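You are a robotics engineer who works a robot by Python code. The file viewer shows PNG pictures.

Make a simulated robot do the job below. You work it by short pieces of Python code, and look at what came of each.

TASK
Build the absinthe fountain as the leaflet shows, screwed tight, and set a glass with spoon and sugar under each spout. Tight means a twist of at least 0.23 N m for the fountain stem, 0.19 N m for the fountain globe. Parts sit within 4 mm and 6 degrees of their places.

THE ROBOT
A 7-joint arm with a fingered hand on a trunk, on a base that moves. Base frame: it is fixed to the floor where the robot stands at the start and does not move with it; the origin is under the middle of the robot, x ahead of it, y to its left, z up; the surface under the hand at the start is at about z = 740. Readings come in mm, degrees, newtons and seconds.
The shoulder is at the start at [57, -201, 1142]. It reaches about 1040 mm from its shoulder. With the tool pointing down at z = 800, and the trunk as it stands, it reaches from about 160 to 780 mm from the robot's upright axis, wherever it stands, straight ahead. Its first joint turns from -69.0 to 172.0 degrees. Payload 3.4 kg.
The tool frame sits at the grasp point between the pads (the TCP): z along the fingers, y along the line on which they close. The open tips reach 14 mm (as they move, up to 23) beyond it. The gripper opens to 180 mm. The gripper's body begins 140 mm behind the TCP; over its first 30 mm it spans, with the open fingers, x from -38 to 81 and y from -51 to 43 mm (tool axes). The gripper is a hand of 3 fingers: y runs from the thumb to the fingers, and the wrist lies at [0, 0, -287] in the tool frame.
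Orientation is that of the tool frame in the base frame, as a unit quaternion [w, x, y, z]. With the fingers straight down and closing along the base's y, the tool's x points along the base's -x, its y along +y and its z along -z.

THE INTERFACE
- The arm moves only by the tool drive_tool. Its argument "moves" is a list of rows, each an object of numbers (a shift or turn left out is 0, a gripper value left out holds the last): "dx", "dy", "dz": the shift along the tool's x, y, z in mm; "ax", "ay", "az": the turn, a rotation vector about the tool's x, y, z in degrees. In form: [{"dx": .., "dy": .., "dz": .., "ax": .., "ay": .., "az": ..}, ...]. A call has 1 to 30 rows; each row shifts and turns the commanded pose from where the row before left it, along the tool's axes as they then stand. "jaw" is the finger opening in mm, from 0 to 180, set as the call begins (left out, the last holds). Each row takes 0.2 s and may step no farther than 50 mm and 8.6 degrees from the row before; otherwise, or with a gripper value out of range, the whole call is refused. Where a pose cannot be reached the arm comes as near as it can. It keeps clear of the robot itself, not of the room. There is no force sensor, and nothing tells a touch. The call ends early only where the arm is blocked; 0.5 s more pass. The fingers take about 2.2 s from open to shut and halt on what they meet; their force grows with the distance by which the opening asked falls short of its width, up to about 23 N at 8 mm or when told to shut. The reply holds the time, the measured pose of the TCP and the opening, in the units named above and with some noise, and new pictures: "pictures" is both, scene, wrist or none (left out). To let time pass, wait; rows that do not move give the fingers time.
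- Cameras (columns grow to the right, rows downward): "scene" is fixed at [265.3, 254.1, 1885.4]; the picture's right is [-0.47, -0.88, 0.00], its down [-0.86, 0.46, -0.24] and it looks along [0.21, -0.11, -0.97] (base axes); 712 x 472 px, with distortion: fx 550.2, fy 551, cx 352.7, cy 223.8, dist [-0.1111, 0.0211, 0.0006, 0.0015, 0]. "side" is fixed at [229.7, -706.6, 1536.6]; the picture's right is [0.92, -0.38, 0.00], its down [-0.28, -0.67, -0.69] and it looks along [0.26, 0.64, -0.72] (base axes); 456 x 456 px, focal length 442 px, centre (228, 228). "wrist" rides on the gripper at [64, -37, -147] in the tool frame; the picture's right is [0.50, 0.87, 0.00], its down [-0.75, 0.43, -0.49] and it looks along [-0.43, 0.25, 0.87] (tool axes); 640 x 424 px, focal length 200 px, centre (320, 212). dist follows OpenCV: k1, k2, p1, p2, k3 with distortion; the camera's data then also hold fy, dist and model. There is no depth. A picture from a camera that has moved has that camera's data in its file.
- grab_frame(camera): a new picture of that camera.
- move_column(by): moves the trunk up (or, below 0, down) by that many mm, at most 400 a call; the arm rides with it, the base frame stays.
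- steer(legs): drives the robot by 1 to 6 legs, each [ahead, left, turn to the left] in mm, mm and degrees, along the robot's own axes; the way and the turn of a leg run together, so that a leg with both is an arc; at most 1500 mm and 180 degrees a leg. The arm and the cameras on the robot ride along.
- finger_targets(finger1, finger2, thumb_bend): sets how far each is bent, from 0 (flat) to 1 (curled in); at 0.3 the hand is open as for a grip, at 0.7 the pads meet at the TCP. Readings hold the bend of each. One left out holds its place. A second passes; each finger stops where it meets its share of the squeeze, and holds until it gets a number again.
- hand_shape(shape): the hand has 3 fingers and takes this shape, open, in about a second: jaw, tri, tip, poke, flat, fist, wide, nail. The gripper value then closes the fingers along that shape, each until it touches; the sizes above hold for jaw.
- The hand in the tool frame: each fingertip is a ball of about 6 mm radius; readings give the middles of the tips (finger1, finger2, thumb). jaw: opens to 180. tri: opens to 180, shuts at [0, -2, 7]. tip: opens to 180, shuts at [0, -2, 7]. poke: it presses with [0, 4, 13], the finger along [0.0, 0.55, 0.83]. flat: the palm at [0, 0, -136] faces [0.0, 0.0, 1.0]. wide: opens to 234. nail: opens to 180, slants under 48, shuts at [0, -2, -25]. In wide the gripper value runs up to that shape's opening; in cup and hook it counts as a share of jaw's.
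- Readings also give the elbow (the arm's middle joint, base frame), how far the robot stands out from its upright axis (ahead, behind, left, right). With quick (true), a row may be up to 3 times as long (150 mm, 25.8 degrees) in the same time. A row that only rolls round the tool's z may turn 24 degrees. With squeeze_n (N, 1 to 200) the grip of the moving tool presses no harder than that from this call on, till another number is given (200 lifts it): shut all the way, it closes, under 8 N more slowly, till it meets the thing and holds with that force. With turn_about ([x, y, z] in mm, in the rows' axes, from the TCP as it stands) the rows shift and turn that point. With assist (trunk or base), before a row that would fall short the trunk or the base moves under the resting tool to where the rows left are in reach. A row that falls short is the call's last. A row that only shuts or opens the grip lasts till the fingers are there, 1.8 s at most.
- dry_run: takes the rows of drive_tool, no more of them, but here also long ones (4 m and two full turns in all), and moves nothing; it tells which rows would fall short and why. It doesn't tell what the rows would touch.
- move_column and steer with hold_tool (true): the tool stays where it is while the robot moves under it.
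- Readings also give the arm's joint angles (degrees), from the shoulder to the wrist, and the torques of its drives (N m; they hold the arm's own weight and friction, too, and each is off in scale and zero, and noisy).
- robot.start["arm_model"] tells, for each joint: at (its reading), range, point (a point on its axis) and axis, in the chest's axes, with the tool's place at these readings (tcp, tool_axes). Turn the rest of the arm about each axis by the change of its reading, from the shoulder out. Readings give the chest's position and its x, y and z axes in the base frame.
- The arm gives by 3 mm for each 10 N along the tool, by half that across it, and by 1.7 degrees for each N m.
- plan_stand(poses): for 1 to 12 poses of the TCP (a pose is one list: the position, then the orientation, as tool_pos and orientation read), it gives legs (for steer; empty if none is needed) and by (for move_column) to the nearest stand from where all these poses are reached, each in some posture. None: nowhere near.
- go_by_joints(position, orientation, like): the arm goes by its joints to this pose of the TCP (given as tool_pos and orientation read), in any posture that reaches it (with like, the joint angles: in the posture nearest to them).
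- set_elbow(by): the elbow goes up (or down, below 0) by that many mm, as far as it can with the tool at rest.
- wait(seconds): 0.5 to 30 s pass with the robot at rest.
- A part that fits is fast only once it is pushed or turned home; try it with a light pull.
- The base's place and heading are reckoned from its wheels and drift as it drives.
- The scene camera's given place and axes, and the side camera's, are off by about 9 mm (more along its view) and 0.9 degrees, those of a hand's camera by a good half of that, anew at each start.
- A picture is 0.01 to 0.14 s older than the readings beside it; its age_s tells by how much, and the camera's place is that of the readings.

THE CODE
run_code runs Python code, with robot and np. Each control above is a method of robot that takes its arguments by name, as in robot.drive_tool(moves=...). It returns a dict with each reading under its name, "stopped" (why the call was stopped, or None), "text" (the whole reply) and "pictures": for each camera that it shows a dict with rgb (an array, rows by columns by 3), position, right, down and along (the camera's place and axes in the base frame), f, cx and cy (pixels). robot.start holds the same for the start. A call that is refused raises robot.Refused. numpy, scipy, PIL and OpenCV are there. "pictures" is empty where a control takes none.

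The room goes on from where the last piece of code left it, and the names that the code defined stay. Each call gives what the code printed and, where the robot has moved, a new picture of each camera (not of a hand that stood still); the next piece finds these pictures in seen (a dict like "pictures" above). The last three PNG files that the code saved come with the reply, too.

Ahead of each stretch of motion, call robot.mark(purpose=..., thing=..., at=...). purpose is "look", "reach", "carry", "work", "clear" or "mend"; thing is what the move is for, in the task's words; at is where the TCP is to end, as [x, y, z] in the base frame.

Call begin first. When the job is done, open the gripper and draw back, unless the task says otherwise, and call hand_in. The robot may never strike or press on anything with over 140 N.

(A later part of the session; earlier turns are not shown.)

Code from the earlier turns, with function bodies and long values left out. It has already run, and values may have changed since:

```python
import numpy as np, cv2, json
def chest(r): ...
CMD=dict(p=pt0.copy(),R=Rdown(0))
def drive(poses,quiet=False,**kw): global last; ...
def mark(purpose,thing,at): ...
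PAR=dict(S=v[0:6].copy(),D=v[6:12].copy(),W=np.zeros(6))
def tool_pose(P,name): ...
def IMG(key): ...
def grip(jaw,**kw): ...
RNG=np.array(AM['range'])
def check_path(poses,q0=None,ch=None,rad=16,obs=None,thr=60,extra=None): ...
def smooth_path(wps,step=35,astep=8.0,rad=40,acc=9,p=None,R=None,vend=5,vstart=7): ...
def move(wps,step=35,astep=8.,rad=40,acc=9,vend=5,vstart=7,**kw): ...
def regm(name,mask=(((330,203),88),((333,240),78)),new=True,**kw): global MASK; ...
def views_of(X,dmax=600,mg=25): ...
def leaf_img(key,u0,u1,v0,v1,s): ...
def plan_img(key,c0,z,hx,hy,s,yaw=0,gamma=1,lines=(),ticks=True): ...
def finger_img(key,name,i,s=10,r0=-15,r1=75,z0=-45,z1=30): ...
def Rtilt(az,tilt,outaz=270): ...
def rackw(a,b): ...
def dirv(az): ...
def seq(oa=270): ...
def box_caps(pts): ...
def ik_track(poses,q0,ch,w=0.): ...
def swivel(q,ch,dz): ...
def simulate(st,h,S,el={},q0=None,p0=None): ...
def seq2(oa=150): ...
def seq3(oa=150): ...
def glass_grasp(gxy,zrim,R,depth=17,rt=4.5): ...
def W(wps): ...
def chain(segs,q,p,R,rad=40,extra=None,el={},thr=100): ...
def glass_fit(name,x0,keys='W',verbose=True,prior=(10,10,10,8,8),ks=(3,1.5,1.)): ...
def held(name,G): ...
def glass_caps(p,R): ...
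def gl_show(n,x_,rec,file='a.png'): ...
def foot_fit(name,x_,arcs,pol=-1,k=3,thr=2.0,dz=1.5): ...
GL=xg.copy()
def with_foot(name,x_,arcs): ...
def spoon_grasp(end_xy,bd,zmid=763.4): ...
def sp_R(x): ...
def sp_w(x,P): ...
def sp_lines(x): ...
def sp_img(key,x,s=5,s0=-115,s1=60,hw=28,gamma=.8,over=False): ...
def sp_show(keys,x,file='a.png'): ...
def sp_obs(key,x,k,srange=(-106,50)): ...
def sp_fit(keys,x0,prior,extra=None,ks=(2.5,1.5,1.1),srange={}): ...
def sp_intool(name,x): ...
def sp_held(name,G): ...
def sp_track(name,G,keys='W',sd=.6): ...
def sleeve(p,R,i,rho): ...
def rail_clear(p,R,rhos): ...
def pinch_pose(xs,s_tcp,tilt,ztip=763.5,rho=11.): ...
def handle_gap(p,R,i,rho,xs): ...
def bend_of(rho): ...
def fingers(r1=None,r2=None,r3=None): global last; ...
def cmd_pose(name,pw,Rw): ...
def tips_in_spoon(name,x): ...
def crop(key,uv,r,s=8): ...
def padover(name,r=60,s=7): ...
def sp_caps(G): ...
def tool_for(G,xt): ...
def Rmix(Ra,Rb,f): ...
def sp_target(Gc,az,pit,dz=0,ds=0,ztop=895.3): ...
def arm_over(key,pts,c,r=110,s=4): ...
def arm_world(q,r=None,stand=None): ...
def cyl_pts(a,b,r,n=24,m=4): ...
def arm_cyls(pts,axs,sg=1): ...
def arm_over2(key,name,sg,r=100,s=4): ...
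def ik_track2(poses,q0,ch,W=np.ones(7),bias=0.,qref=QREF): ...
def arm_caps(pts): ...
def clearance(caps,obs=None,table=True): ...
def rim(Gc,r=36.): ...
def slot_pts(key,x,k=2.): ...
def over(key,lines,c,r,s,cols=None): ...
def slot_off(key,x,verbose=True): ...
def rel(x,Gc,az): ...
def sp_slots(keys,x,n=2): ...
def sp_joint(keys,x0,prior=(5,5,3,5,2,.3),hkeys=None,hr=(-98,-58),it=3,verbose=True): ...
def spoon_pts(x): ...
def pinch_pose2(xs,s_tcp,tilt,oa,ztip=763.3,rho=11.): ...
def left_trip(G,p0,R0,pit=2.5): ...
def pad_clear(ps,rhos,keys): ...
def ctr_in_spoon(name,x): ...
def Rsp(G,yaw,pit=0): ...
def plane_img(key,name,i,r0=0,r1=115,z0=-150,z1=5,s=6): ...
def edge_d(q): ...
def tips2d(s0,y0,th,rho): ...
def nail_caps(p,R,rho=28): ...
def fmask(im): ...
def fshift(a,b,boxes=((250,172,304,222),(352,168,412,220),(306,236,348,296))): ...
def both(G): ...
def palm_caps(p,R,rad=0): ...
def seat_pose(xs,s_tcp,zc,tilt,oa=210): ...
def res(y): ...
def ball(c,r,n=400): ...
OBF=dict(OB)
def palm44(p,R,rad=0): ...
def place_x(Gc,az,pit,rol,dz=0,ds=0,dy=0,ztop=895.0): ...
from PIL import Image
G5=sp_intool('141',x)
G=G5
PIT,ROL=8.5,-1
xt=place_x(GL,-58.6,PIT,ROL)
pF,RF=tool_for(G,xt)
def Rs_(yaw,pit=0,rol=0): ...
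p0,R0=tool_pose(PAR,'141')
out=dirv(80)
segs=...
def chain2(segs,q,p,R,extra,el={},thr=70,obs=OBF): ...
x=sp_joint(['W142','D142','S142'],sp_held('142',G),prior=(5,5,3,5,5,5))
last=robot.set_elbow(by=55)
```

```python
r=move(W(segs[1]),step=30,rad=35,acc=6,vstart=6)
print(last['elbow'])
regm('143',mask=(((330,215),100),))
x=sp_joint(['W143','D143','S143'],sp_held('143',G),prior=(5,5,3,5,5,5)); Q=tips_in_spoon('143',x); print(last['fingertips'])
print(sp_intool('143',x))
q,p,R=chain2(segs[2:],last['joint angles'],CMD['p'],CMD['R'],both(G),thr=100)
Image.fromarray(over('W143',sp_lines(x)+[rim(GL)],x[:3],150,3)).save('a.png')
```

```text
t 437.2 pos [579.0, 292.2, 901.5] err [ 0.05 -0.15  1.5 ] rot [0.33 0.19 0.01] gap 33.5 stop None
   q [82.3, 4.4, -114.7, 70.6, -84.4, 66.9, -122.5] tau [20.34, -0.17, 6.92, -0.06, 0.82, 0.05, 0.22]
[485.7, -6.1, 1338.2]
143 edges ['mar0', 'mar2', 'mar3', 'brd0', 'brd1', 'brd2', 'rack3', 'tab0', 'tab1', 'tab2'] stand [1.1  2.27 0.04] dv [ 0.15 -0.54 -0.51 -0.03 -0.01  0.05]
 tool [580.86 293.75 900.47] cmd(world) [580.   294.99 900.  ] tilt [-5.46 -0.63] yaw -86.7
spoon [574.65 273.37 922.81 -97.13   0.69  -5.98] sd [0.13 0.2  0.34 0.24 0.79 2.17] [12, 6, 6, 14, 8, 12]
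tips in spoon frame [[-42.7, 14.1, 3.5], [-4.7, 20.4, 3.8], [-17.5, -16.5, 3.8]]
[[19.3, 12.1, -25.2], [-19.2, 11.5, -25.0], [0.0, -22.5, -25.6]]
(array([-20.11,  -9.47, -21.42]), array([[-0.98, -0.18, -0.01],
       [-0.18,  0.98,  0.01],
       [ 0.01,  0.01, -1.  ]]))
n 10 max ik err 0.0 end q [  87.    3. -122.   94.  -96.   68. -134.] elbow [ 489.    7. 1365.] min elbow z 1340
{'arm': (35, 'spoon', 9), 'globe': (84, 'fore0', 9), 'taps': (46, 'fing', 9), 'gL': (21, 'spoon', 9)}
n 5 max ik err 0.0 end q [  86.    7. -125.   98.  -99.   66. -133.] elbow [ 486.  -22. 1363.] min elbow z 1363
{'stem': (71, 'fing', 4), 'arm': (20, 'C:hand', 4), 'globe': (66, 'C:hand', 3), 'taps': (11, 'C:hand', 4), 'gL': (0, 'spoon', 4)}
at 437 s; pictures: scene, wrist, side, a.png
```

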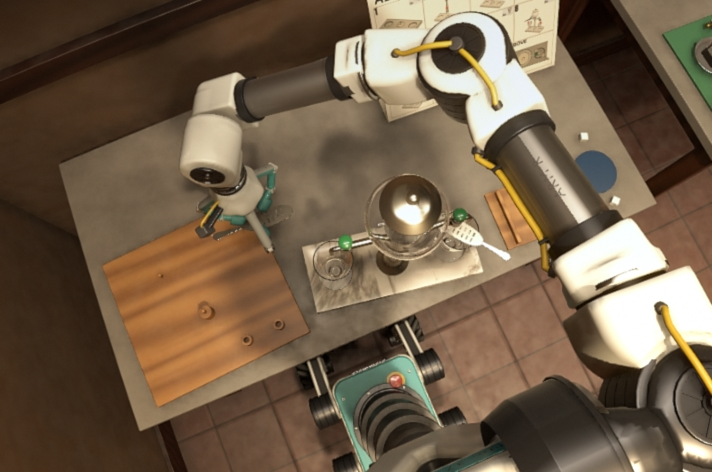

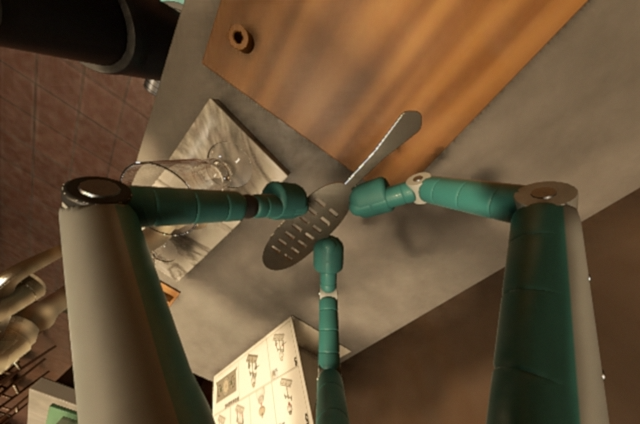

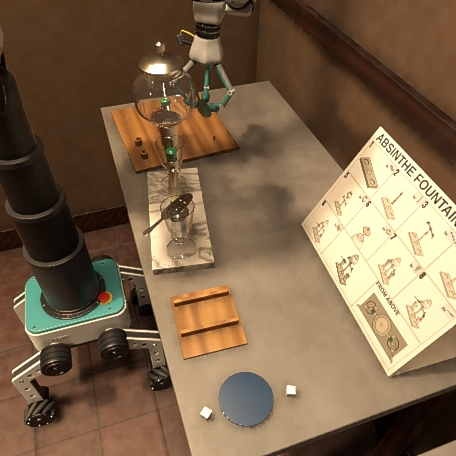

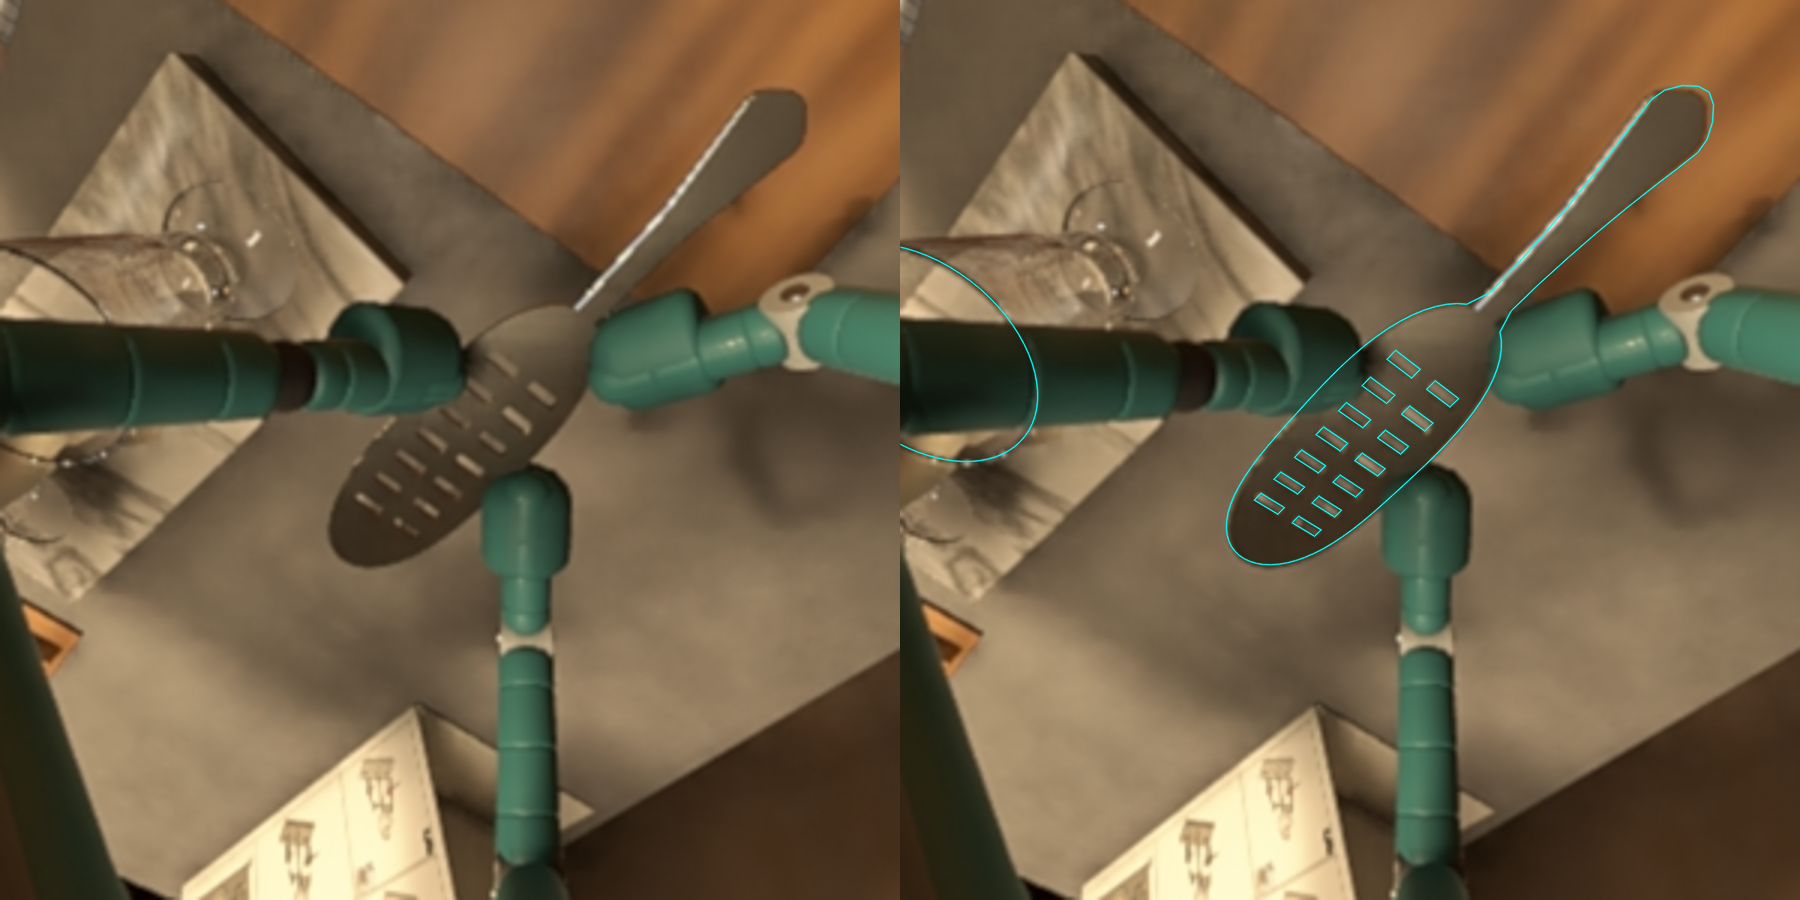

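```python
x142=sp_joint(['W142','D142','S142'],sp_held('142',G),prior=(5,5,3,5,5,5),verbose=False); G6=sp_intool('142',x142)
G=((G5[0]+G6[0])/2,Rmix(G5[1],G6[1],.5)); pF,RF=tool_for(G,xt); print(pF)
segs[2]=[((505,335,900),Rs_(290,6,-1)),(pF+out*75+[0,0,20],RF),(pF+out*35+[0,0,17],RF)]
r=move(W(segs[2]),step=26,rad=35,acc=6,vstart=6,vend=4)
print(last['elbow'])
regm('144',mask=(((330,215),100),))
x=sp_joint(['W144','D144','S144'],sp_held('144',G),prior=(2,2,1,2,2,2)); Q=tips_in_spoon('144',x); print(last['fingertips'])
print(sp_intool('144',x))
Image.fromarray(over('W144',sp_lines(x)+[rim(GL)],x[:3],150,3)).save('a.png')
Image.fromarray(over('S144',sp_lines(x)+[rim(GL)],x[:3],75,6)).save('b.png')
```

```text
[449.42 220.35 875.47]
t 439.9 pos [453.1, 250.4, 896.0] err [-1.32 -1.88  3.53] rot [ 0.08  0.33 -0.03] gap 33.2 stop None
   q [86.8, 2.7, -122.7, 94.5, -95.8, 68.0, -132.6] tau [17.6, 0.3, 6.6, -0.46, 0.88, 0.27, 0.04]
[489.7, 5.0, 1373.0]
144 edges ['mar0', 'mar1', 'brd0', 'brd1', 'brd2', 'rack0', 'rack1', 'rack3', 'tab0', 'tab1', 'tab2', 'tab3'] stand [1.12 2.29 0.04] dv [ 1.39  0.56 -0.59  0.03 -0.03  0.03]
 tool [455.95 253.43 894.4 ] cmd(world) [455.52 254.83 892.47] tilt [ -1.06 -10.15] yaw -47.5
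spoon [463.31 236.05 918.85 -57.9    9.03  -1.16] sd [0.32 0.28 0.62 0.29 0.77 1.78] [2, 2, 4, 14, 8, 9]
tips in spoon frame [[-43.0, 14.1, 3.5], [-5.1, 20.4, 2.1], [-17.8, -16.3, 6.3]]
[[19.3, 12.1, -25.2], [-19.2, 11.5, -25.0], [0.0, -22.5, -25.6]]
(array([-20.58,  -9.2 , -21.12]), array([[-0.98, -0.18,  0.03],
       [-0.18,  0.98, -0.09],
       [-0.02, -0.09, -1.  ]]))
at 440 s; pictures: scene, wrist, side, a.png, b.png
```

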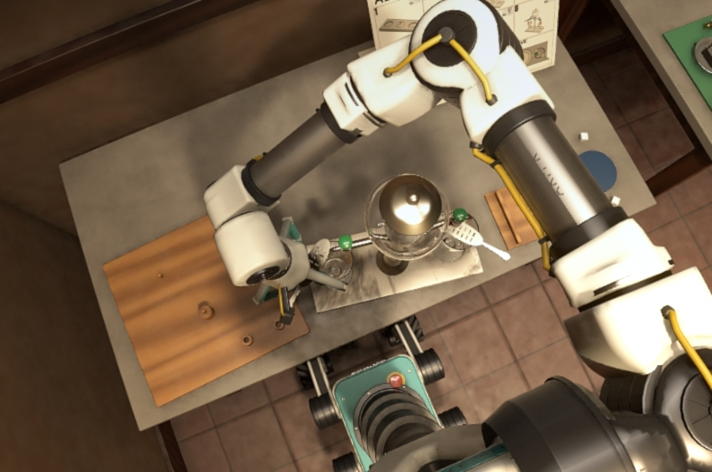

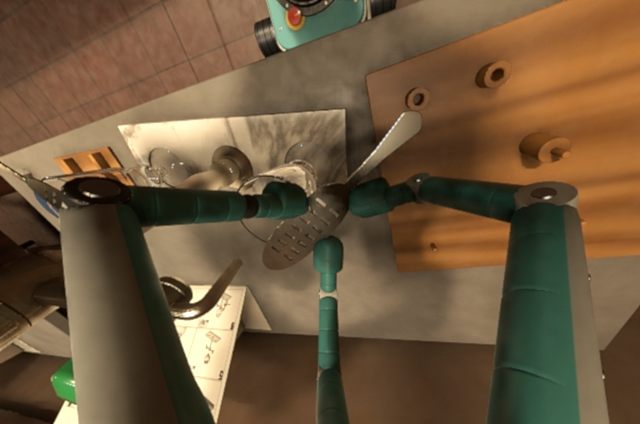

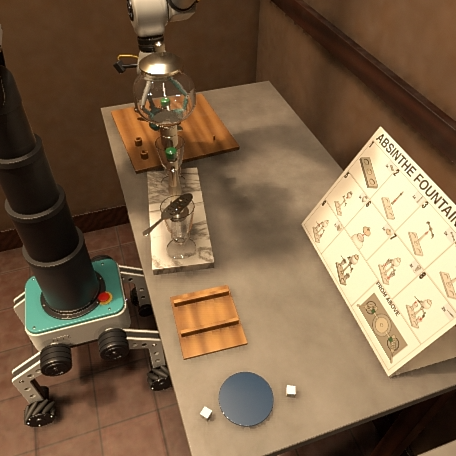

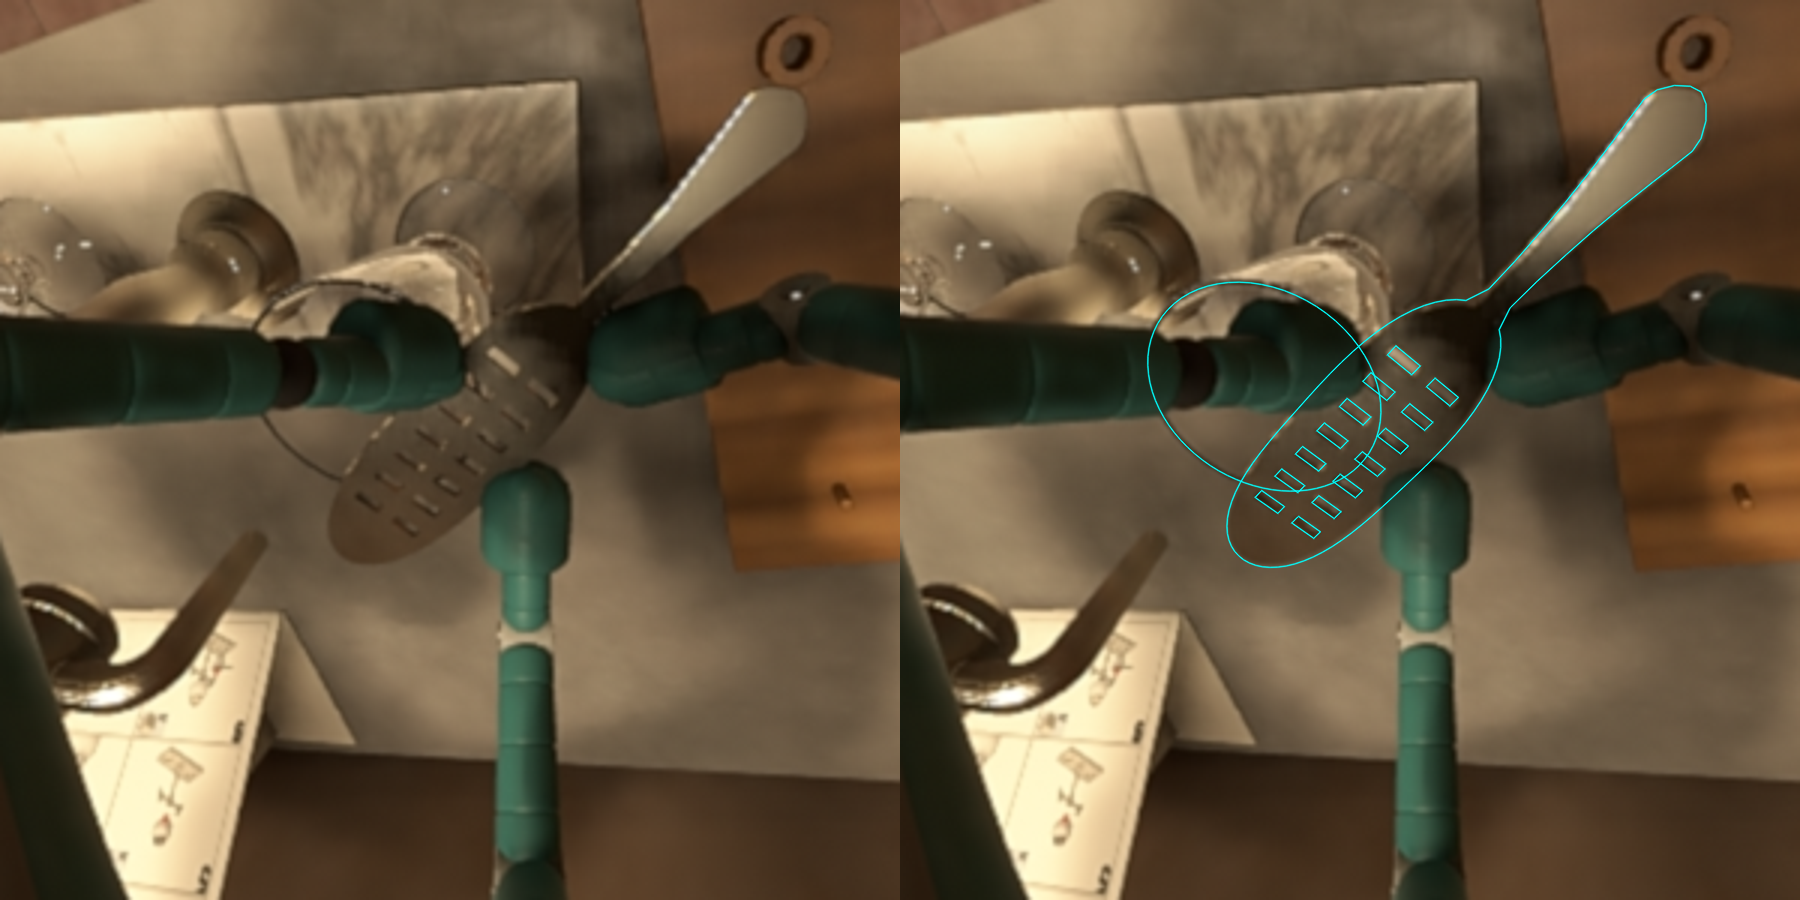

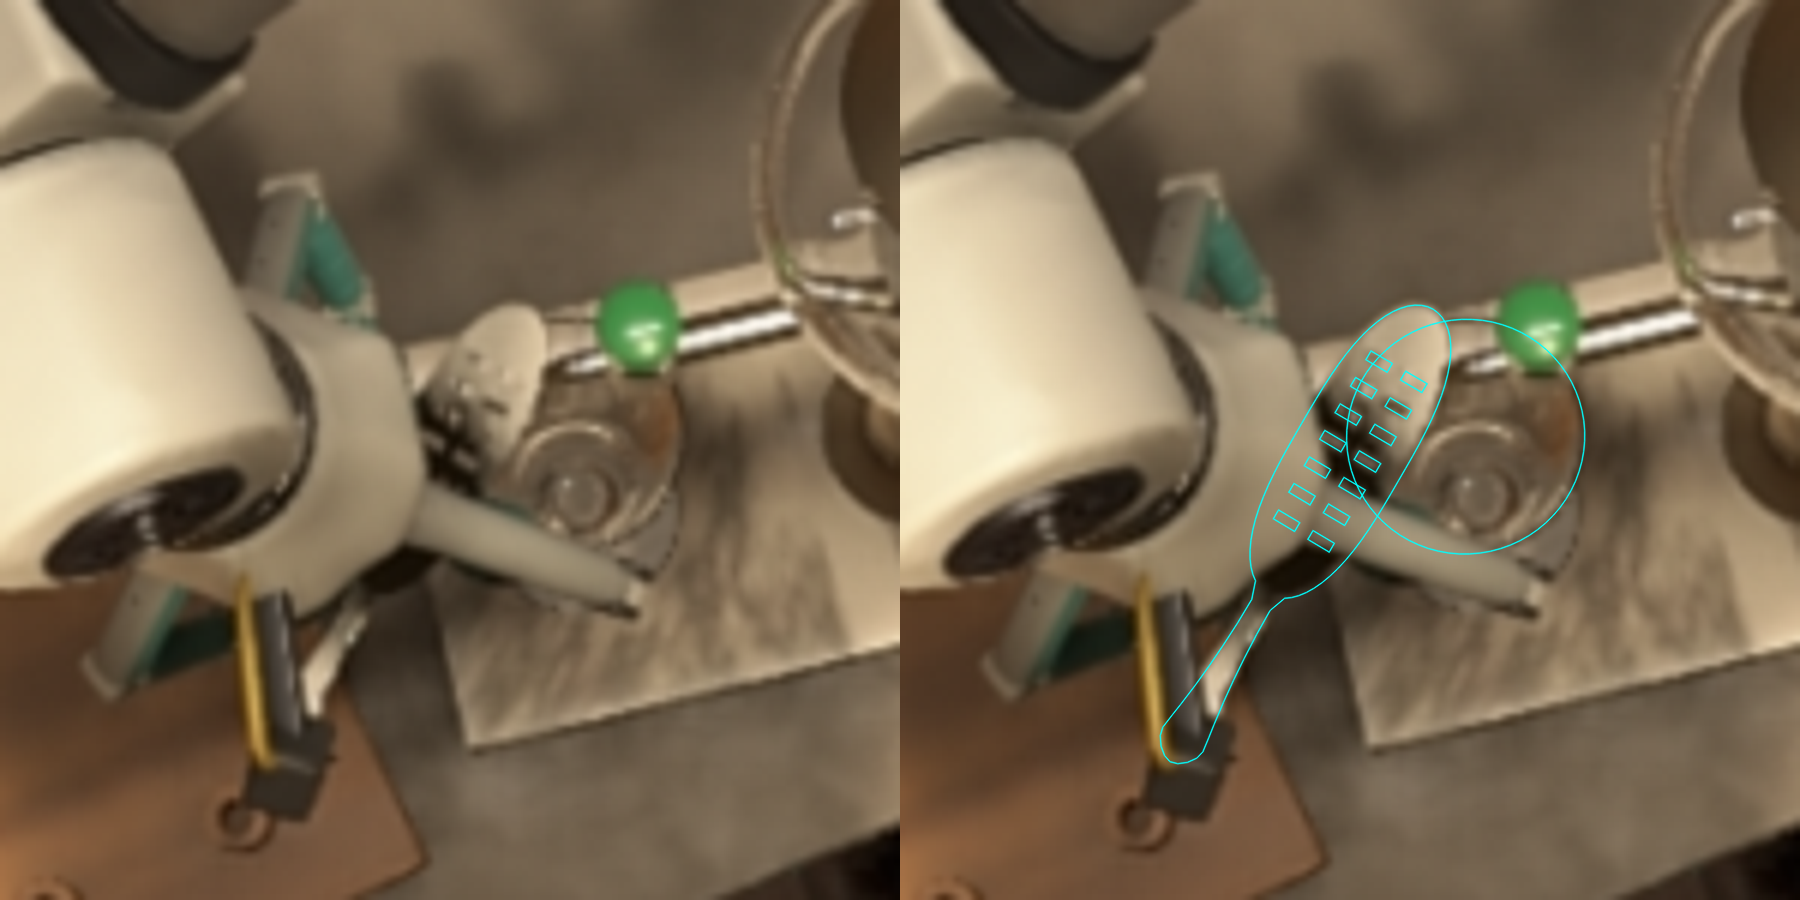

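```python
G7=sp_intool('144',x); G=((G5[0]+G6[0]+G7[0])/3,Rmix(Rmix(G5[1],G6[1],.5),G7[1],.33)); pF,RF=tool_for(G,xt); print(pF)
pa,Ra=cmd_pose('144',pF+out*6+[0,0,13],RF); pb,Rb=cmd_pose('144',pF+[0,0,4.5],RF)
r=move([(pa,Ra),(pb,Rb)],step=10,rad=8,acc=3,vstart=4,vend=2)
regm('145',mask=(((330,215),100),))
x=sp_joint(['W145','D145','S145'],sp_held('145',G),prior=(1,1,1,1,1,1)); Q=tips_in_spoon('145',x); print(last['fingertips'])
print(sp_intool('145',x)); print('target',xt,'held',sp_held('145',G)); rel(x,xt,-58.6)
Image.fromarray(over('W145',sp_lines(x)+[rim(GL)],x[:3],110,4)).save('a.png')
Image.fromarray(over('S145',sp_lines(x)+[rim(GL)],x[:3],75,6)).save('b.png')
```

```text
[449.39 220.38 875.66]
t 441.6 pos [447.4, 219.7, 879.8] err [-0.44  0.46  1.56] rot [0.13 0.06 0.1 ] gap 33.2 stop None
   q [86.5, 6.3, -125.0, 98.1, -99.3, 65.8, -131.1] tau [18.36, 0.26, 5.72, 0.36, 0.71, 0.19, 0.05]
145 edges ['mar0', 'mar1', 'brd0', 'brd1', 'brd2', 'rack0', 'rack1', 'rack3', 'tab0', 'tab1', 'tab2'] stand [1.13 2.28 0.04] dv [ 0.41 -0.28 -0.06  0.06  0.01  0.06]
 tool [449.6  220.91 879.11] cmd(world) [448.97 221.78 878.24] tilt [-0.52 -9.96] yaw -47.6
spoon [456.69 202.05 903.16 -58.81   8.47  -0.77] sd [0.52 0.78 0.81 0.45 0.72 0.98] [0, 2, 0, 14, 6, 9]
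tips in spoon frame [[-44.1, 12.6, 4.8], [-6.0, 20.8, 2.9], [-18.7, -15.8, 6.5]]
[[19.4, 10.4, -26.2], [-19.6, 11.2, -25.1], [0.0, -22.5, -25.6]]
(array([-21.53, -10.09, -20.47]), array([[-0.98, -0.19,  0.02],
       [-0.19,  0.98, -0.08],
       [-0.  , -0.08, -1.  ]]))
target [456.55 202.75 900.32 -58.6    8.5   -1.  ] held [456.68 203.26 903.79 -58.44   8.62  -0.66]
off the place: along 0.7 across -0.2 yaw -0.2
at 442 s; pictures: scene, wrist, side, a.png, b.png
```

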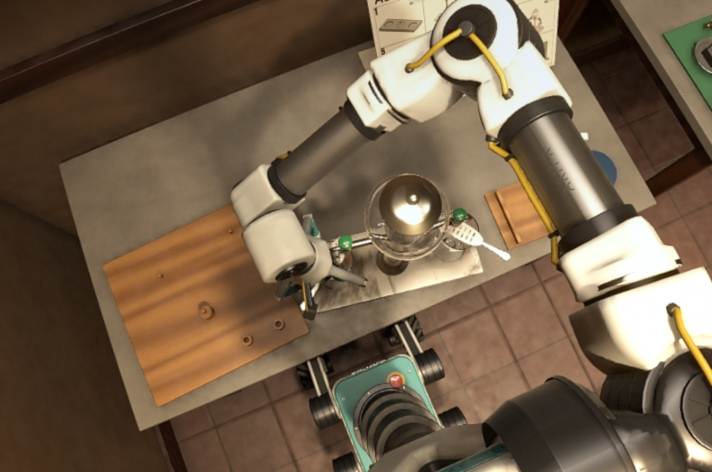

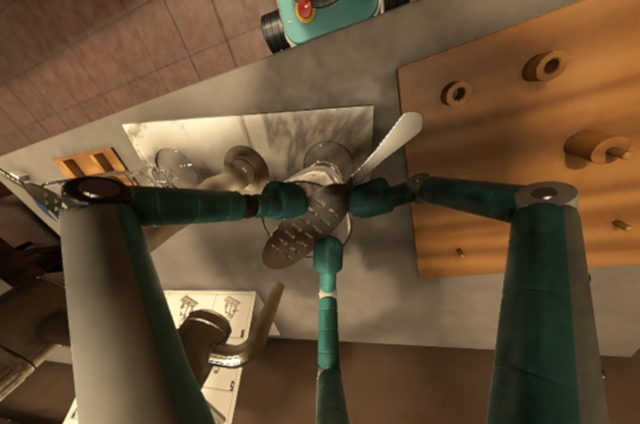

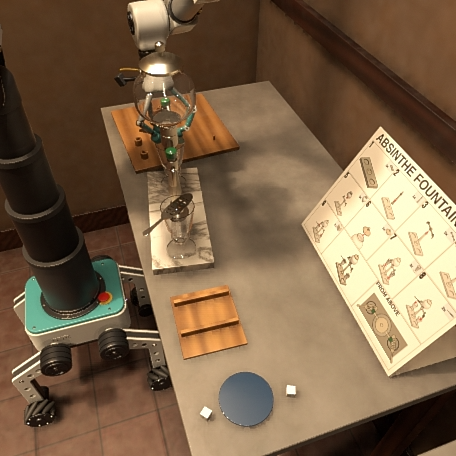

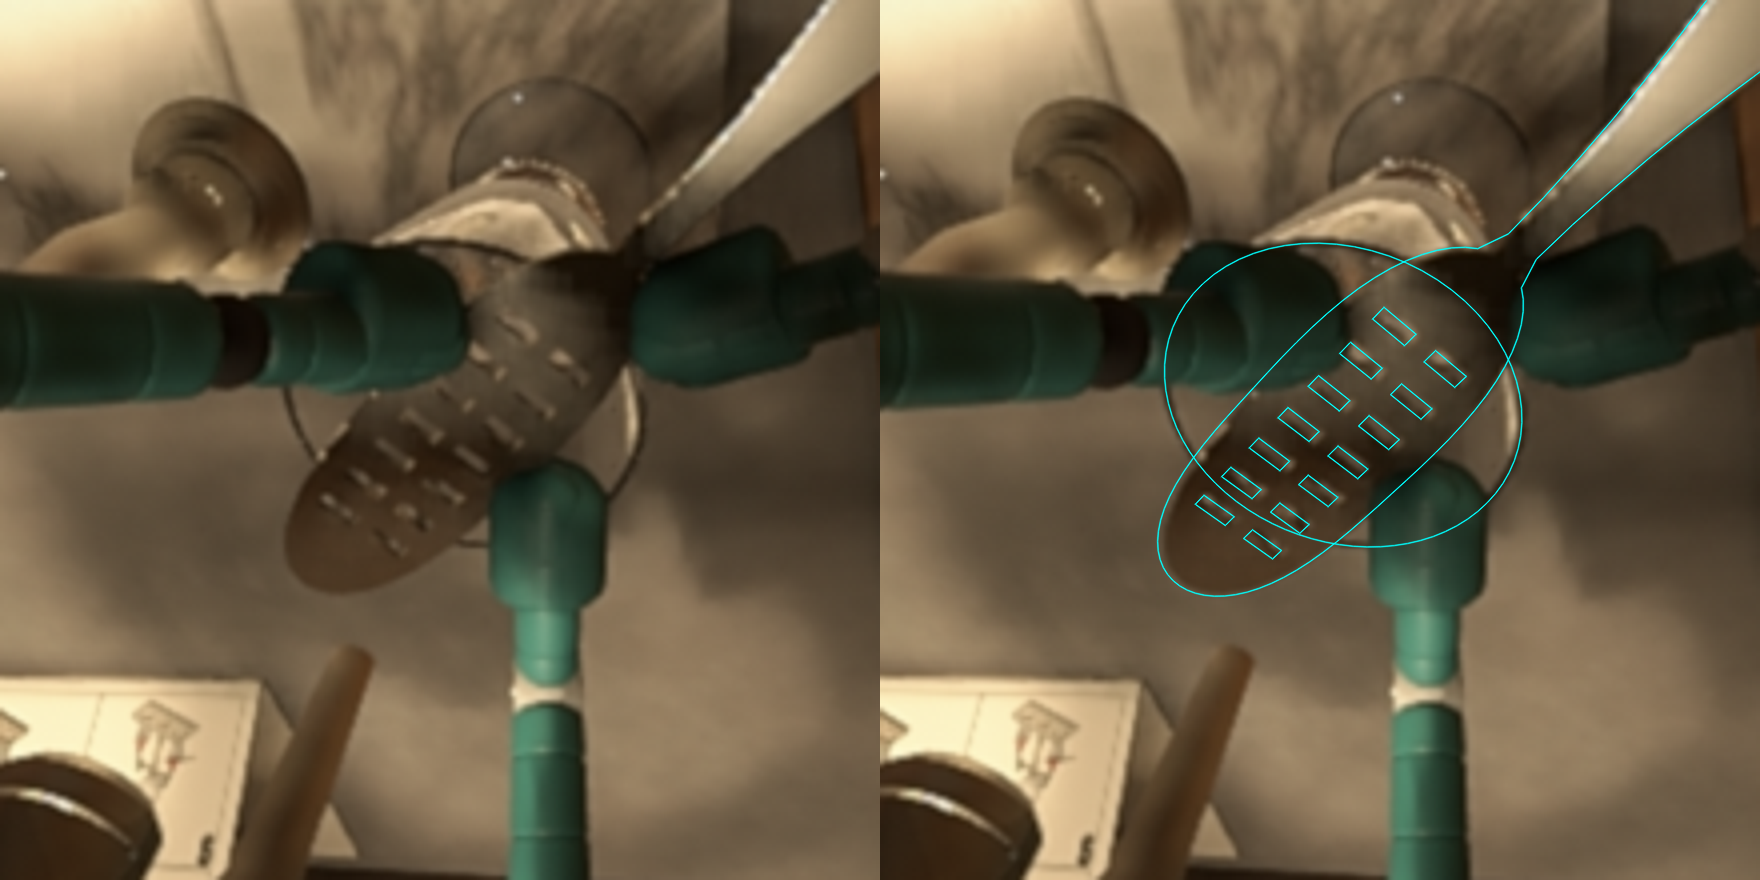

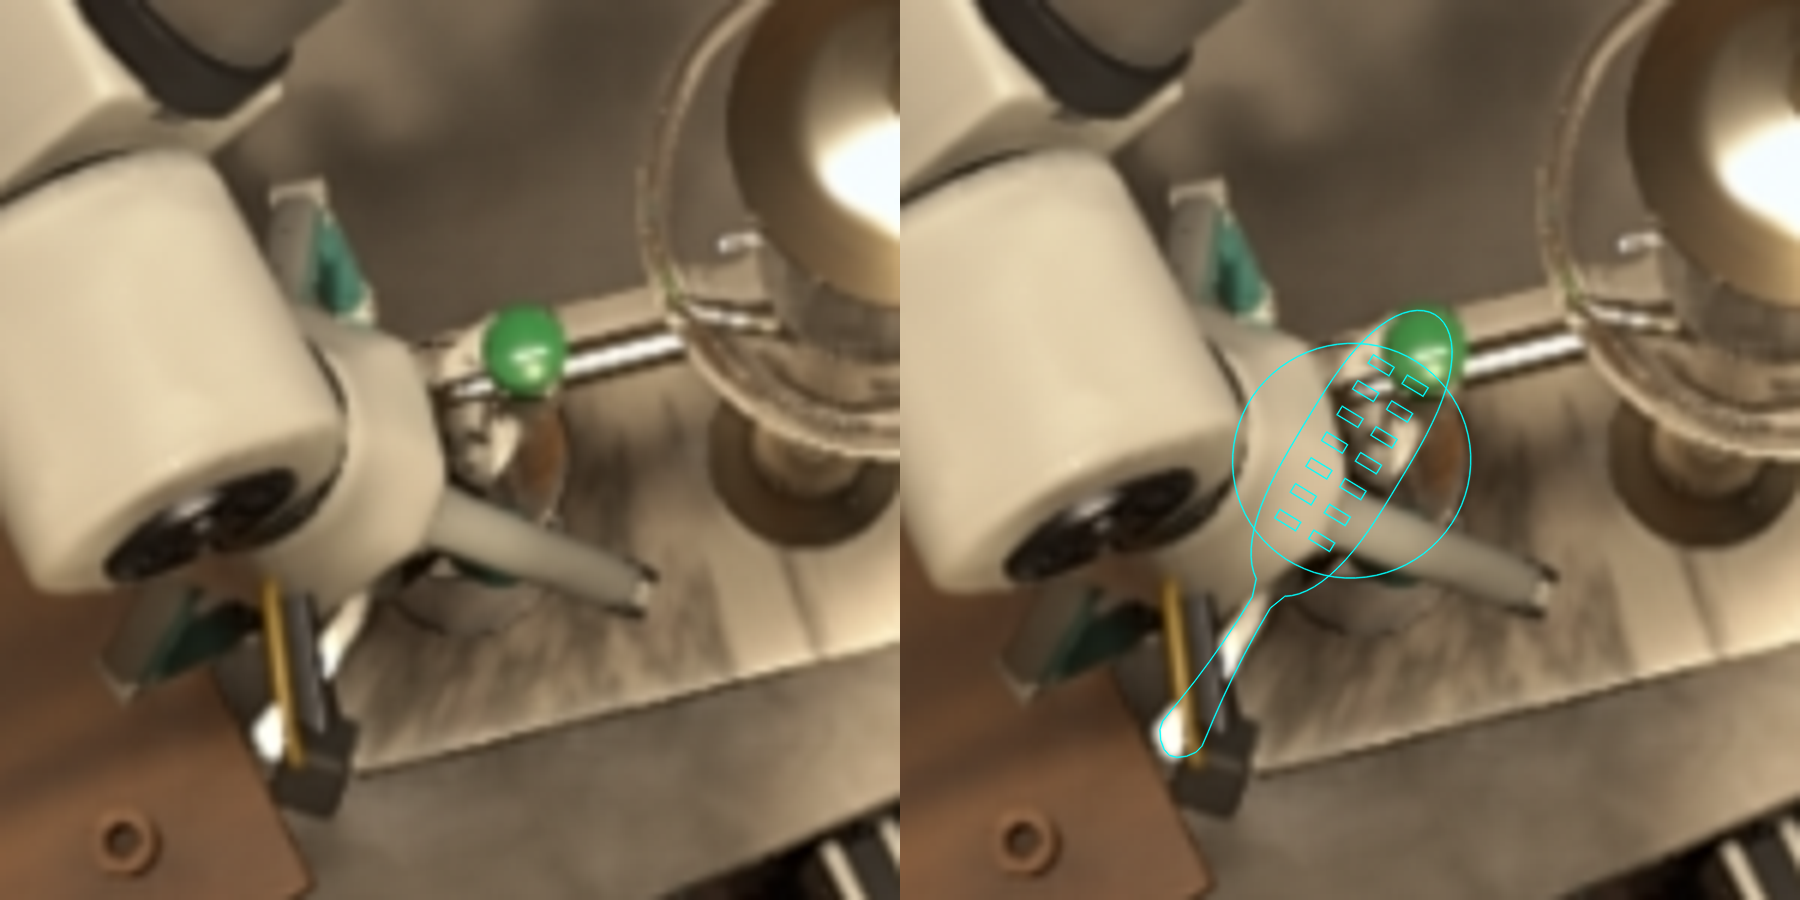

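```python
p0=CMD['p'].copy(); R=CMD['R']; d=np.array([0,-0.3,-3.9])
r=drive([(p0+d*f,R) for f in (.45,.8,1,1)])
regm('146',mask=(((330,215),100),))
print('target',xt,'held',sp_held('146',G)); rel(sp_held('146',G),xt,-58.6); print(last['fingertips'])
a=IMG('W145')['f32']; b=IMG('W146')['f32']
Image.fromarray(np.hstack([crop('W145',(340,190),100,4),crop('W146',(340,190),100,4)])).save('a.png')
```

```text
t 442.7 pos [446.7, 220.0, 875.7] err [-1.14  1.06  1.36] rot [ 0.04 -0.15  0.12] gap 33.2 stop None
   q [86.1, 6.0, -125.2, 97.7, -99.6, 65.7, -131.0] tau [17.36, -0.11, 7.06, -0.1, 0.78, 0.24, 0.07]
146 edges ['mar0', 'mar1', 'brd0', 'brd1', 'brd2', 'rack0', 'rack1', 'rack3', 'tab0', 'tab1', 'tab2'] stand [1.15 2.28 0.04] dv [ 0.73 -0.45 -0.4   0.04  0.03 -0.01]
 tool [448.91 221.37 875.14] cmd(world) [449.   221.47 874.34] tilt [-0.51 -9.97] yaw -47.6
target [456.55 202.75 900.32 -58.6    8.5   -1.  ] held [455.98 203.73 899.82 -58.45   8.63  -0.65]
off the place: along -1.1 across 0.0 yaw 0.1
[[19.4, 10.4, -26.2], [-19.6, 11.2, -25.1], [0.0, -22.5, -25.6]]
at 443 s; pictures: scene, wrist, side, a.png
```

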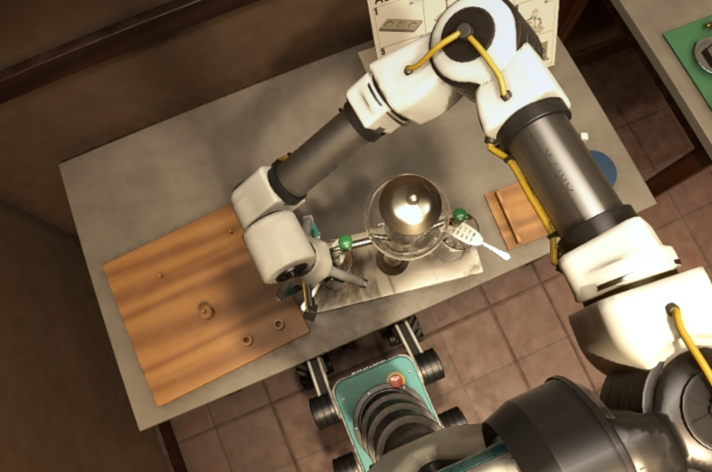

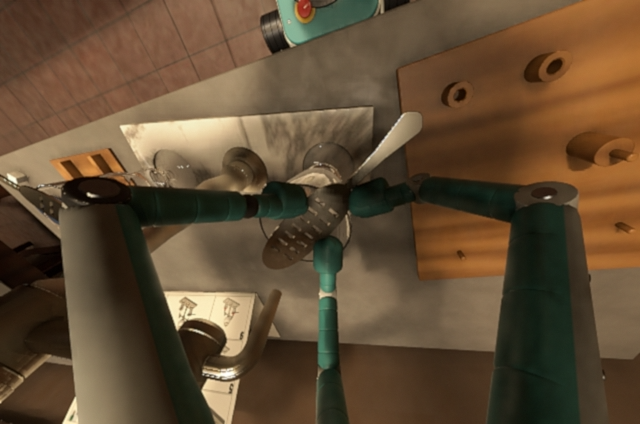

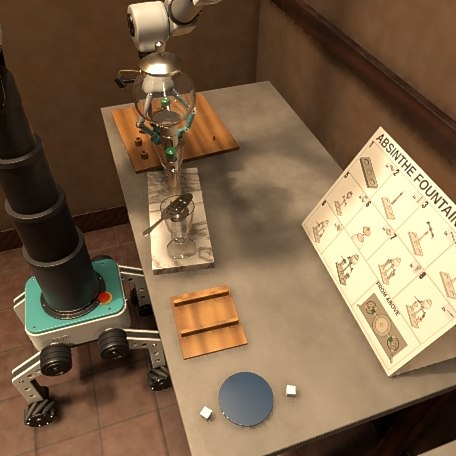

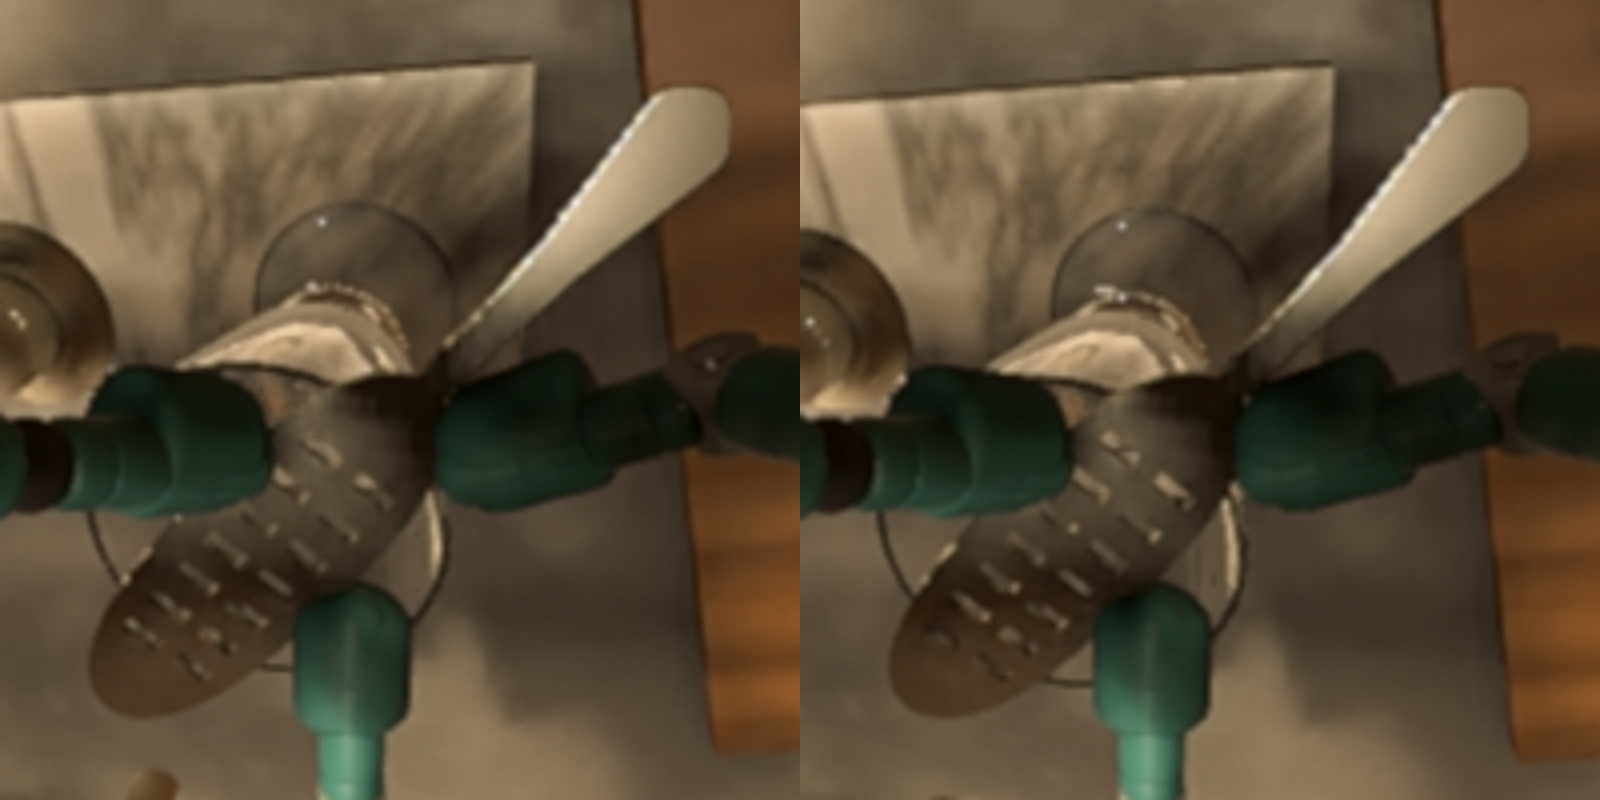

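```python
mark('clear','absinthe spoon',pF+out*110+[0,0,25])
r=grip(46)
regm('147',mask=(((330,215),100),))
xl=place_x(GL,-58.6,0,0)
x=sp_joint(['W147','D147','S147'],xl,prior=(3,3,.5,3,1,1)); Q=tips_in_spoon('147',x); rel(x,GL,-58.6)
Image.fromarray(over('W147',sp_lines(x)+[rim(GL)],x[:3],140,3)).save('a.png')
Image.fromarray(over('S147',sp_lines(x)+[rim(GL)],x[:3],75,6)).save('b.png')
```

```text
t 444.1 pos [447.2, 220.4, 875.8] err [-0.64  1.46  1.46] rot [ 0.04 -0.15  0.12] gap 46.1 stop None
   q [86.1, 6.0, -125.2, 97.6, -99.6, 65.7, -131.1] tau [17.76, 0.44, 7.07, 0.09, 0.65, 0.2, 0.01]
   [[25.4, 14.3, -25.3], [-25.1, 13.7, -24.4], [-0.2, -29.0, -25.3]] [0.64, 0.64, 0.48]
147 edges ['mar0', 'mar1', 'brd0', 'brd1', 'brd2', 'rack0', 'rack1', 'rack3', 'tab0', 'tab1', 'tab2'] stand [1.17 2.28 0.04] dv [ 0.74 -0.36 -0.35  0.03  0.02  0.  ]
 tool [449.4  221.87 875.29] cmd(world) [449.01 221.46 874.34] tilt [-0.49 -9.98] yaw -47.6
spoon [455.58 202.52 894.38 -58.98   0.16   0.31] sd [0.29 0.23 0.44 0.22 0.56 0.98] [6, 4, 2, 13, 3, 9]
tips in spoon frame [[-50.7, 16.1, 1.0], [-1.3, 25.4, 6.2], [-18.0, -21.1, 9.6]]
off the place: along -0.7 across -0.9 yaw -0.4
at 444 s; pictures: scene, wrist, side, a.png, b.png
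```

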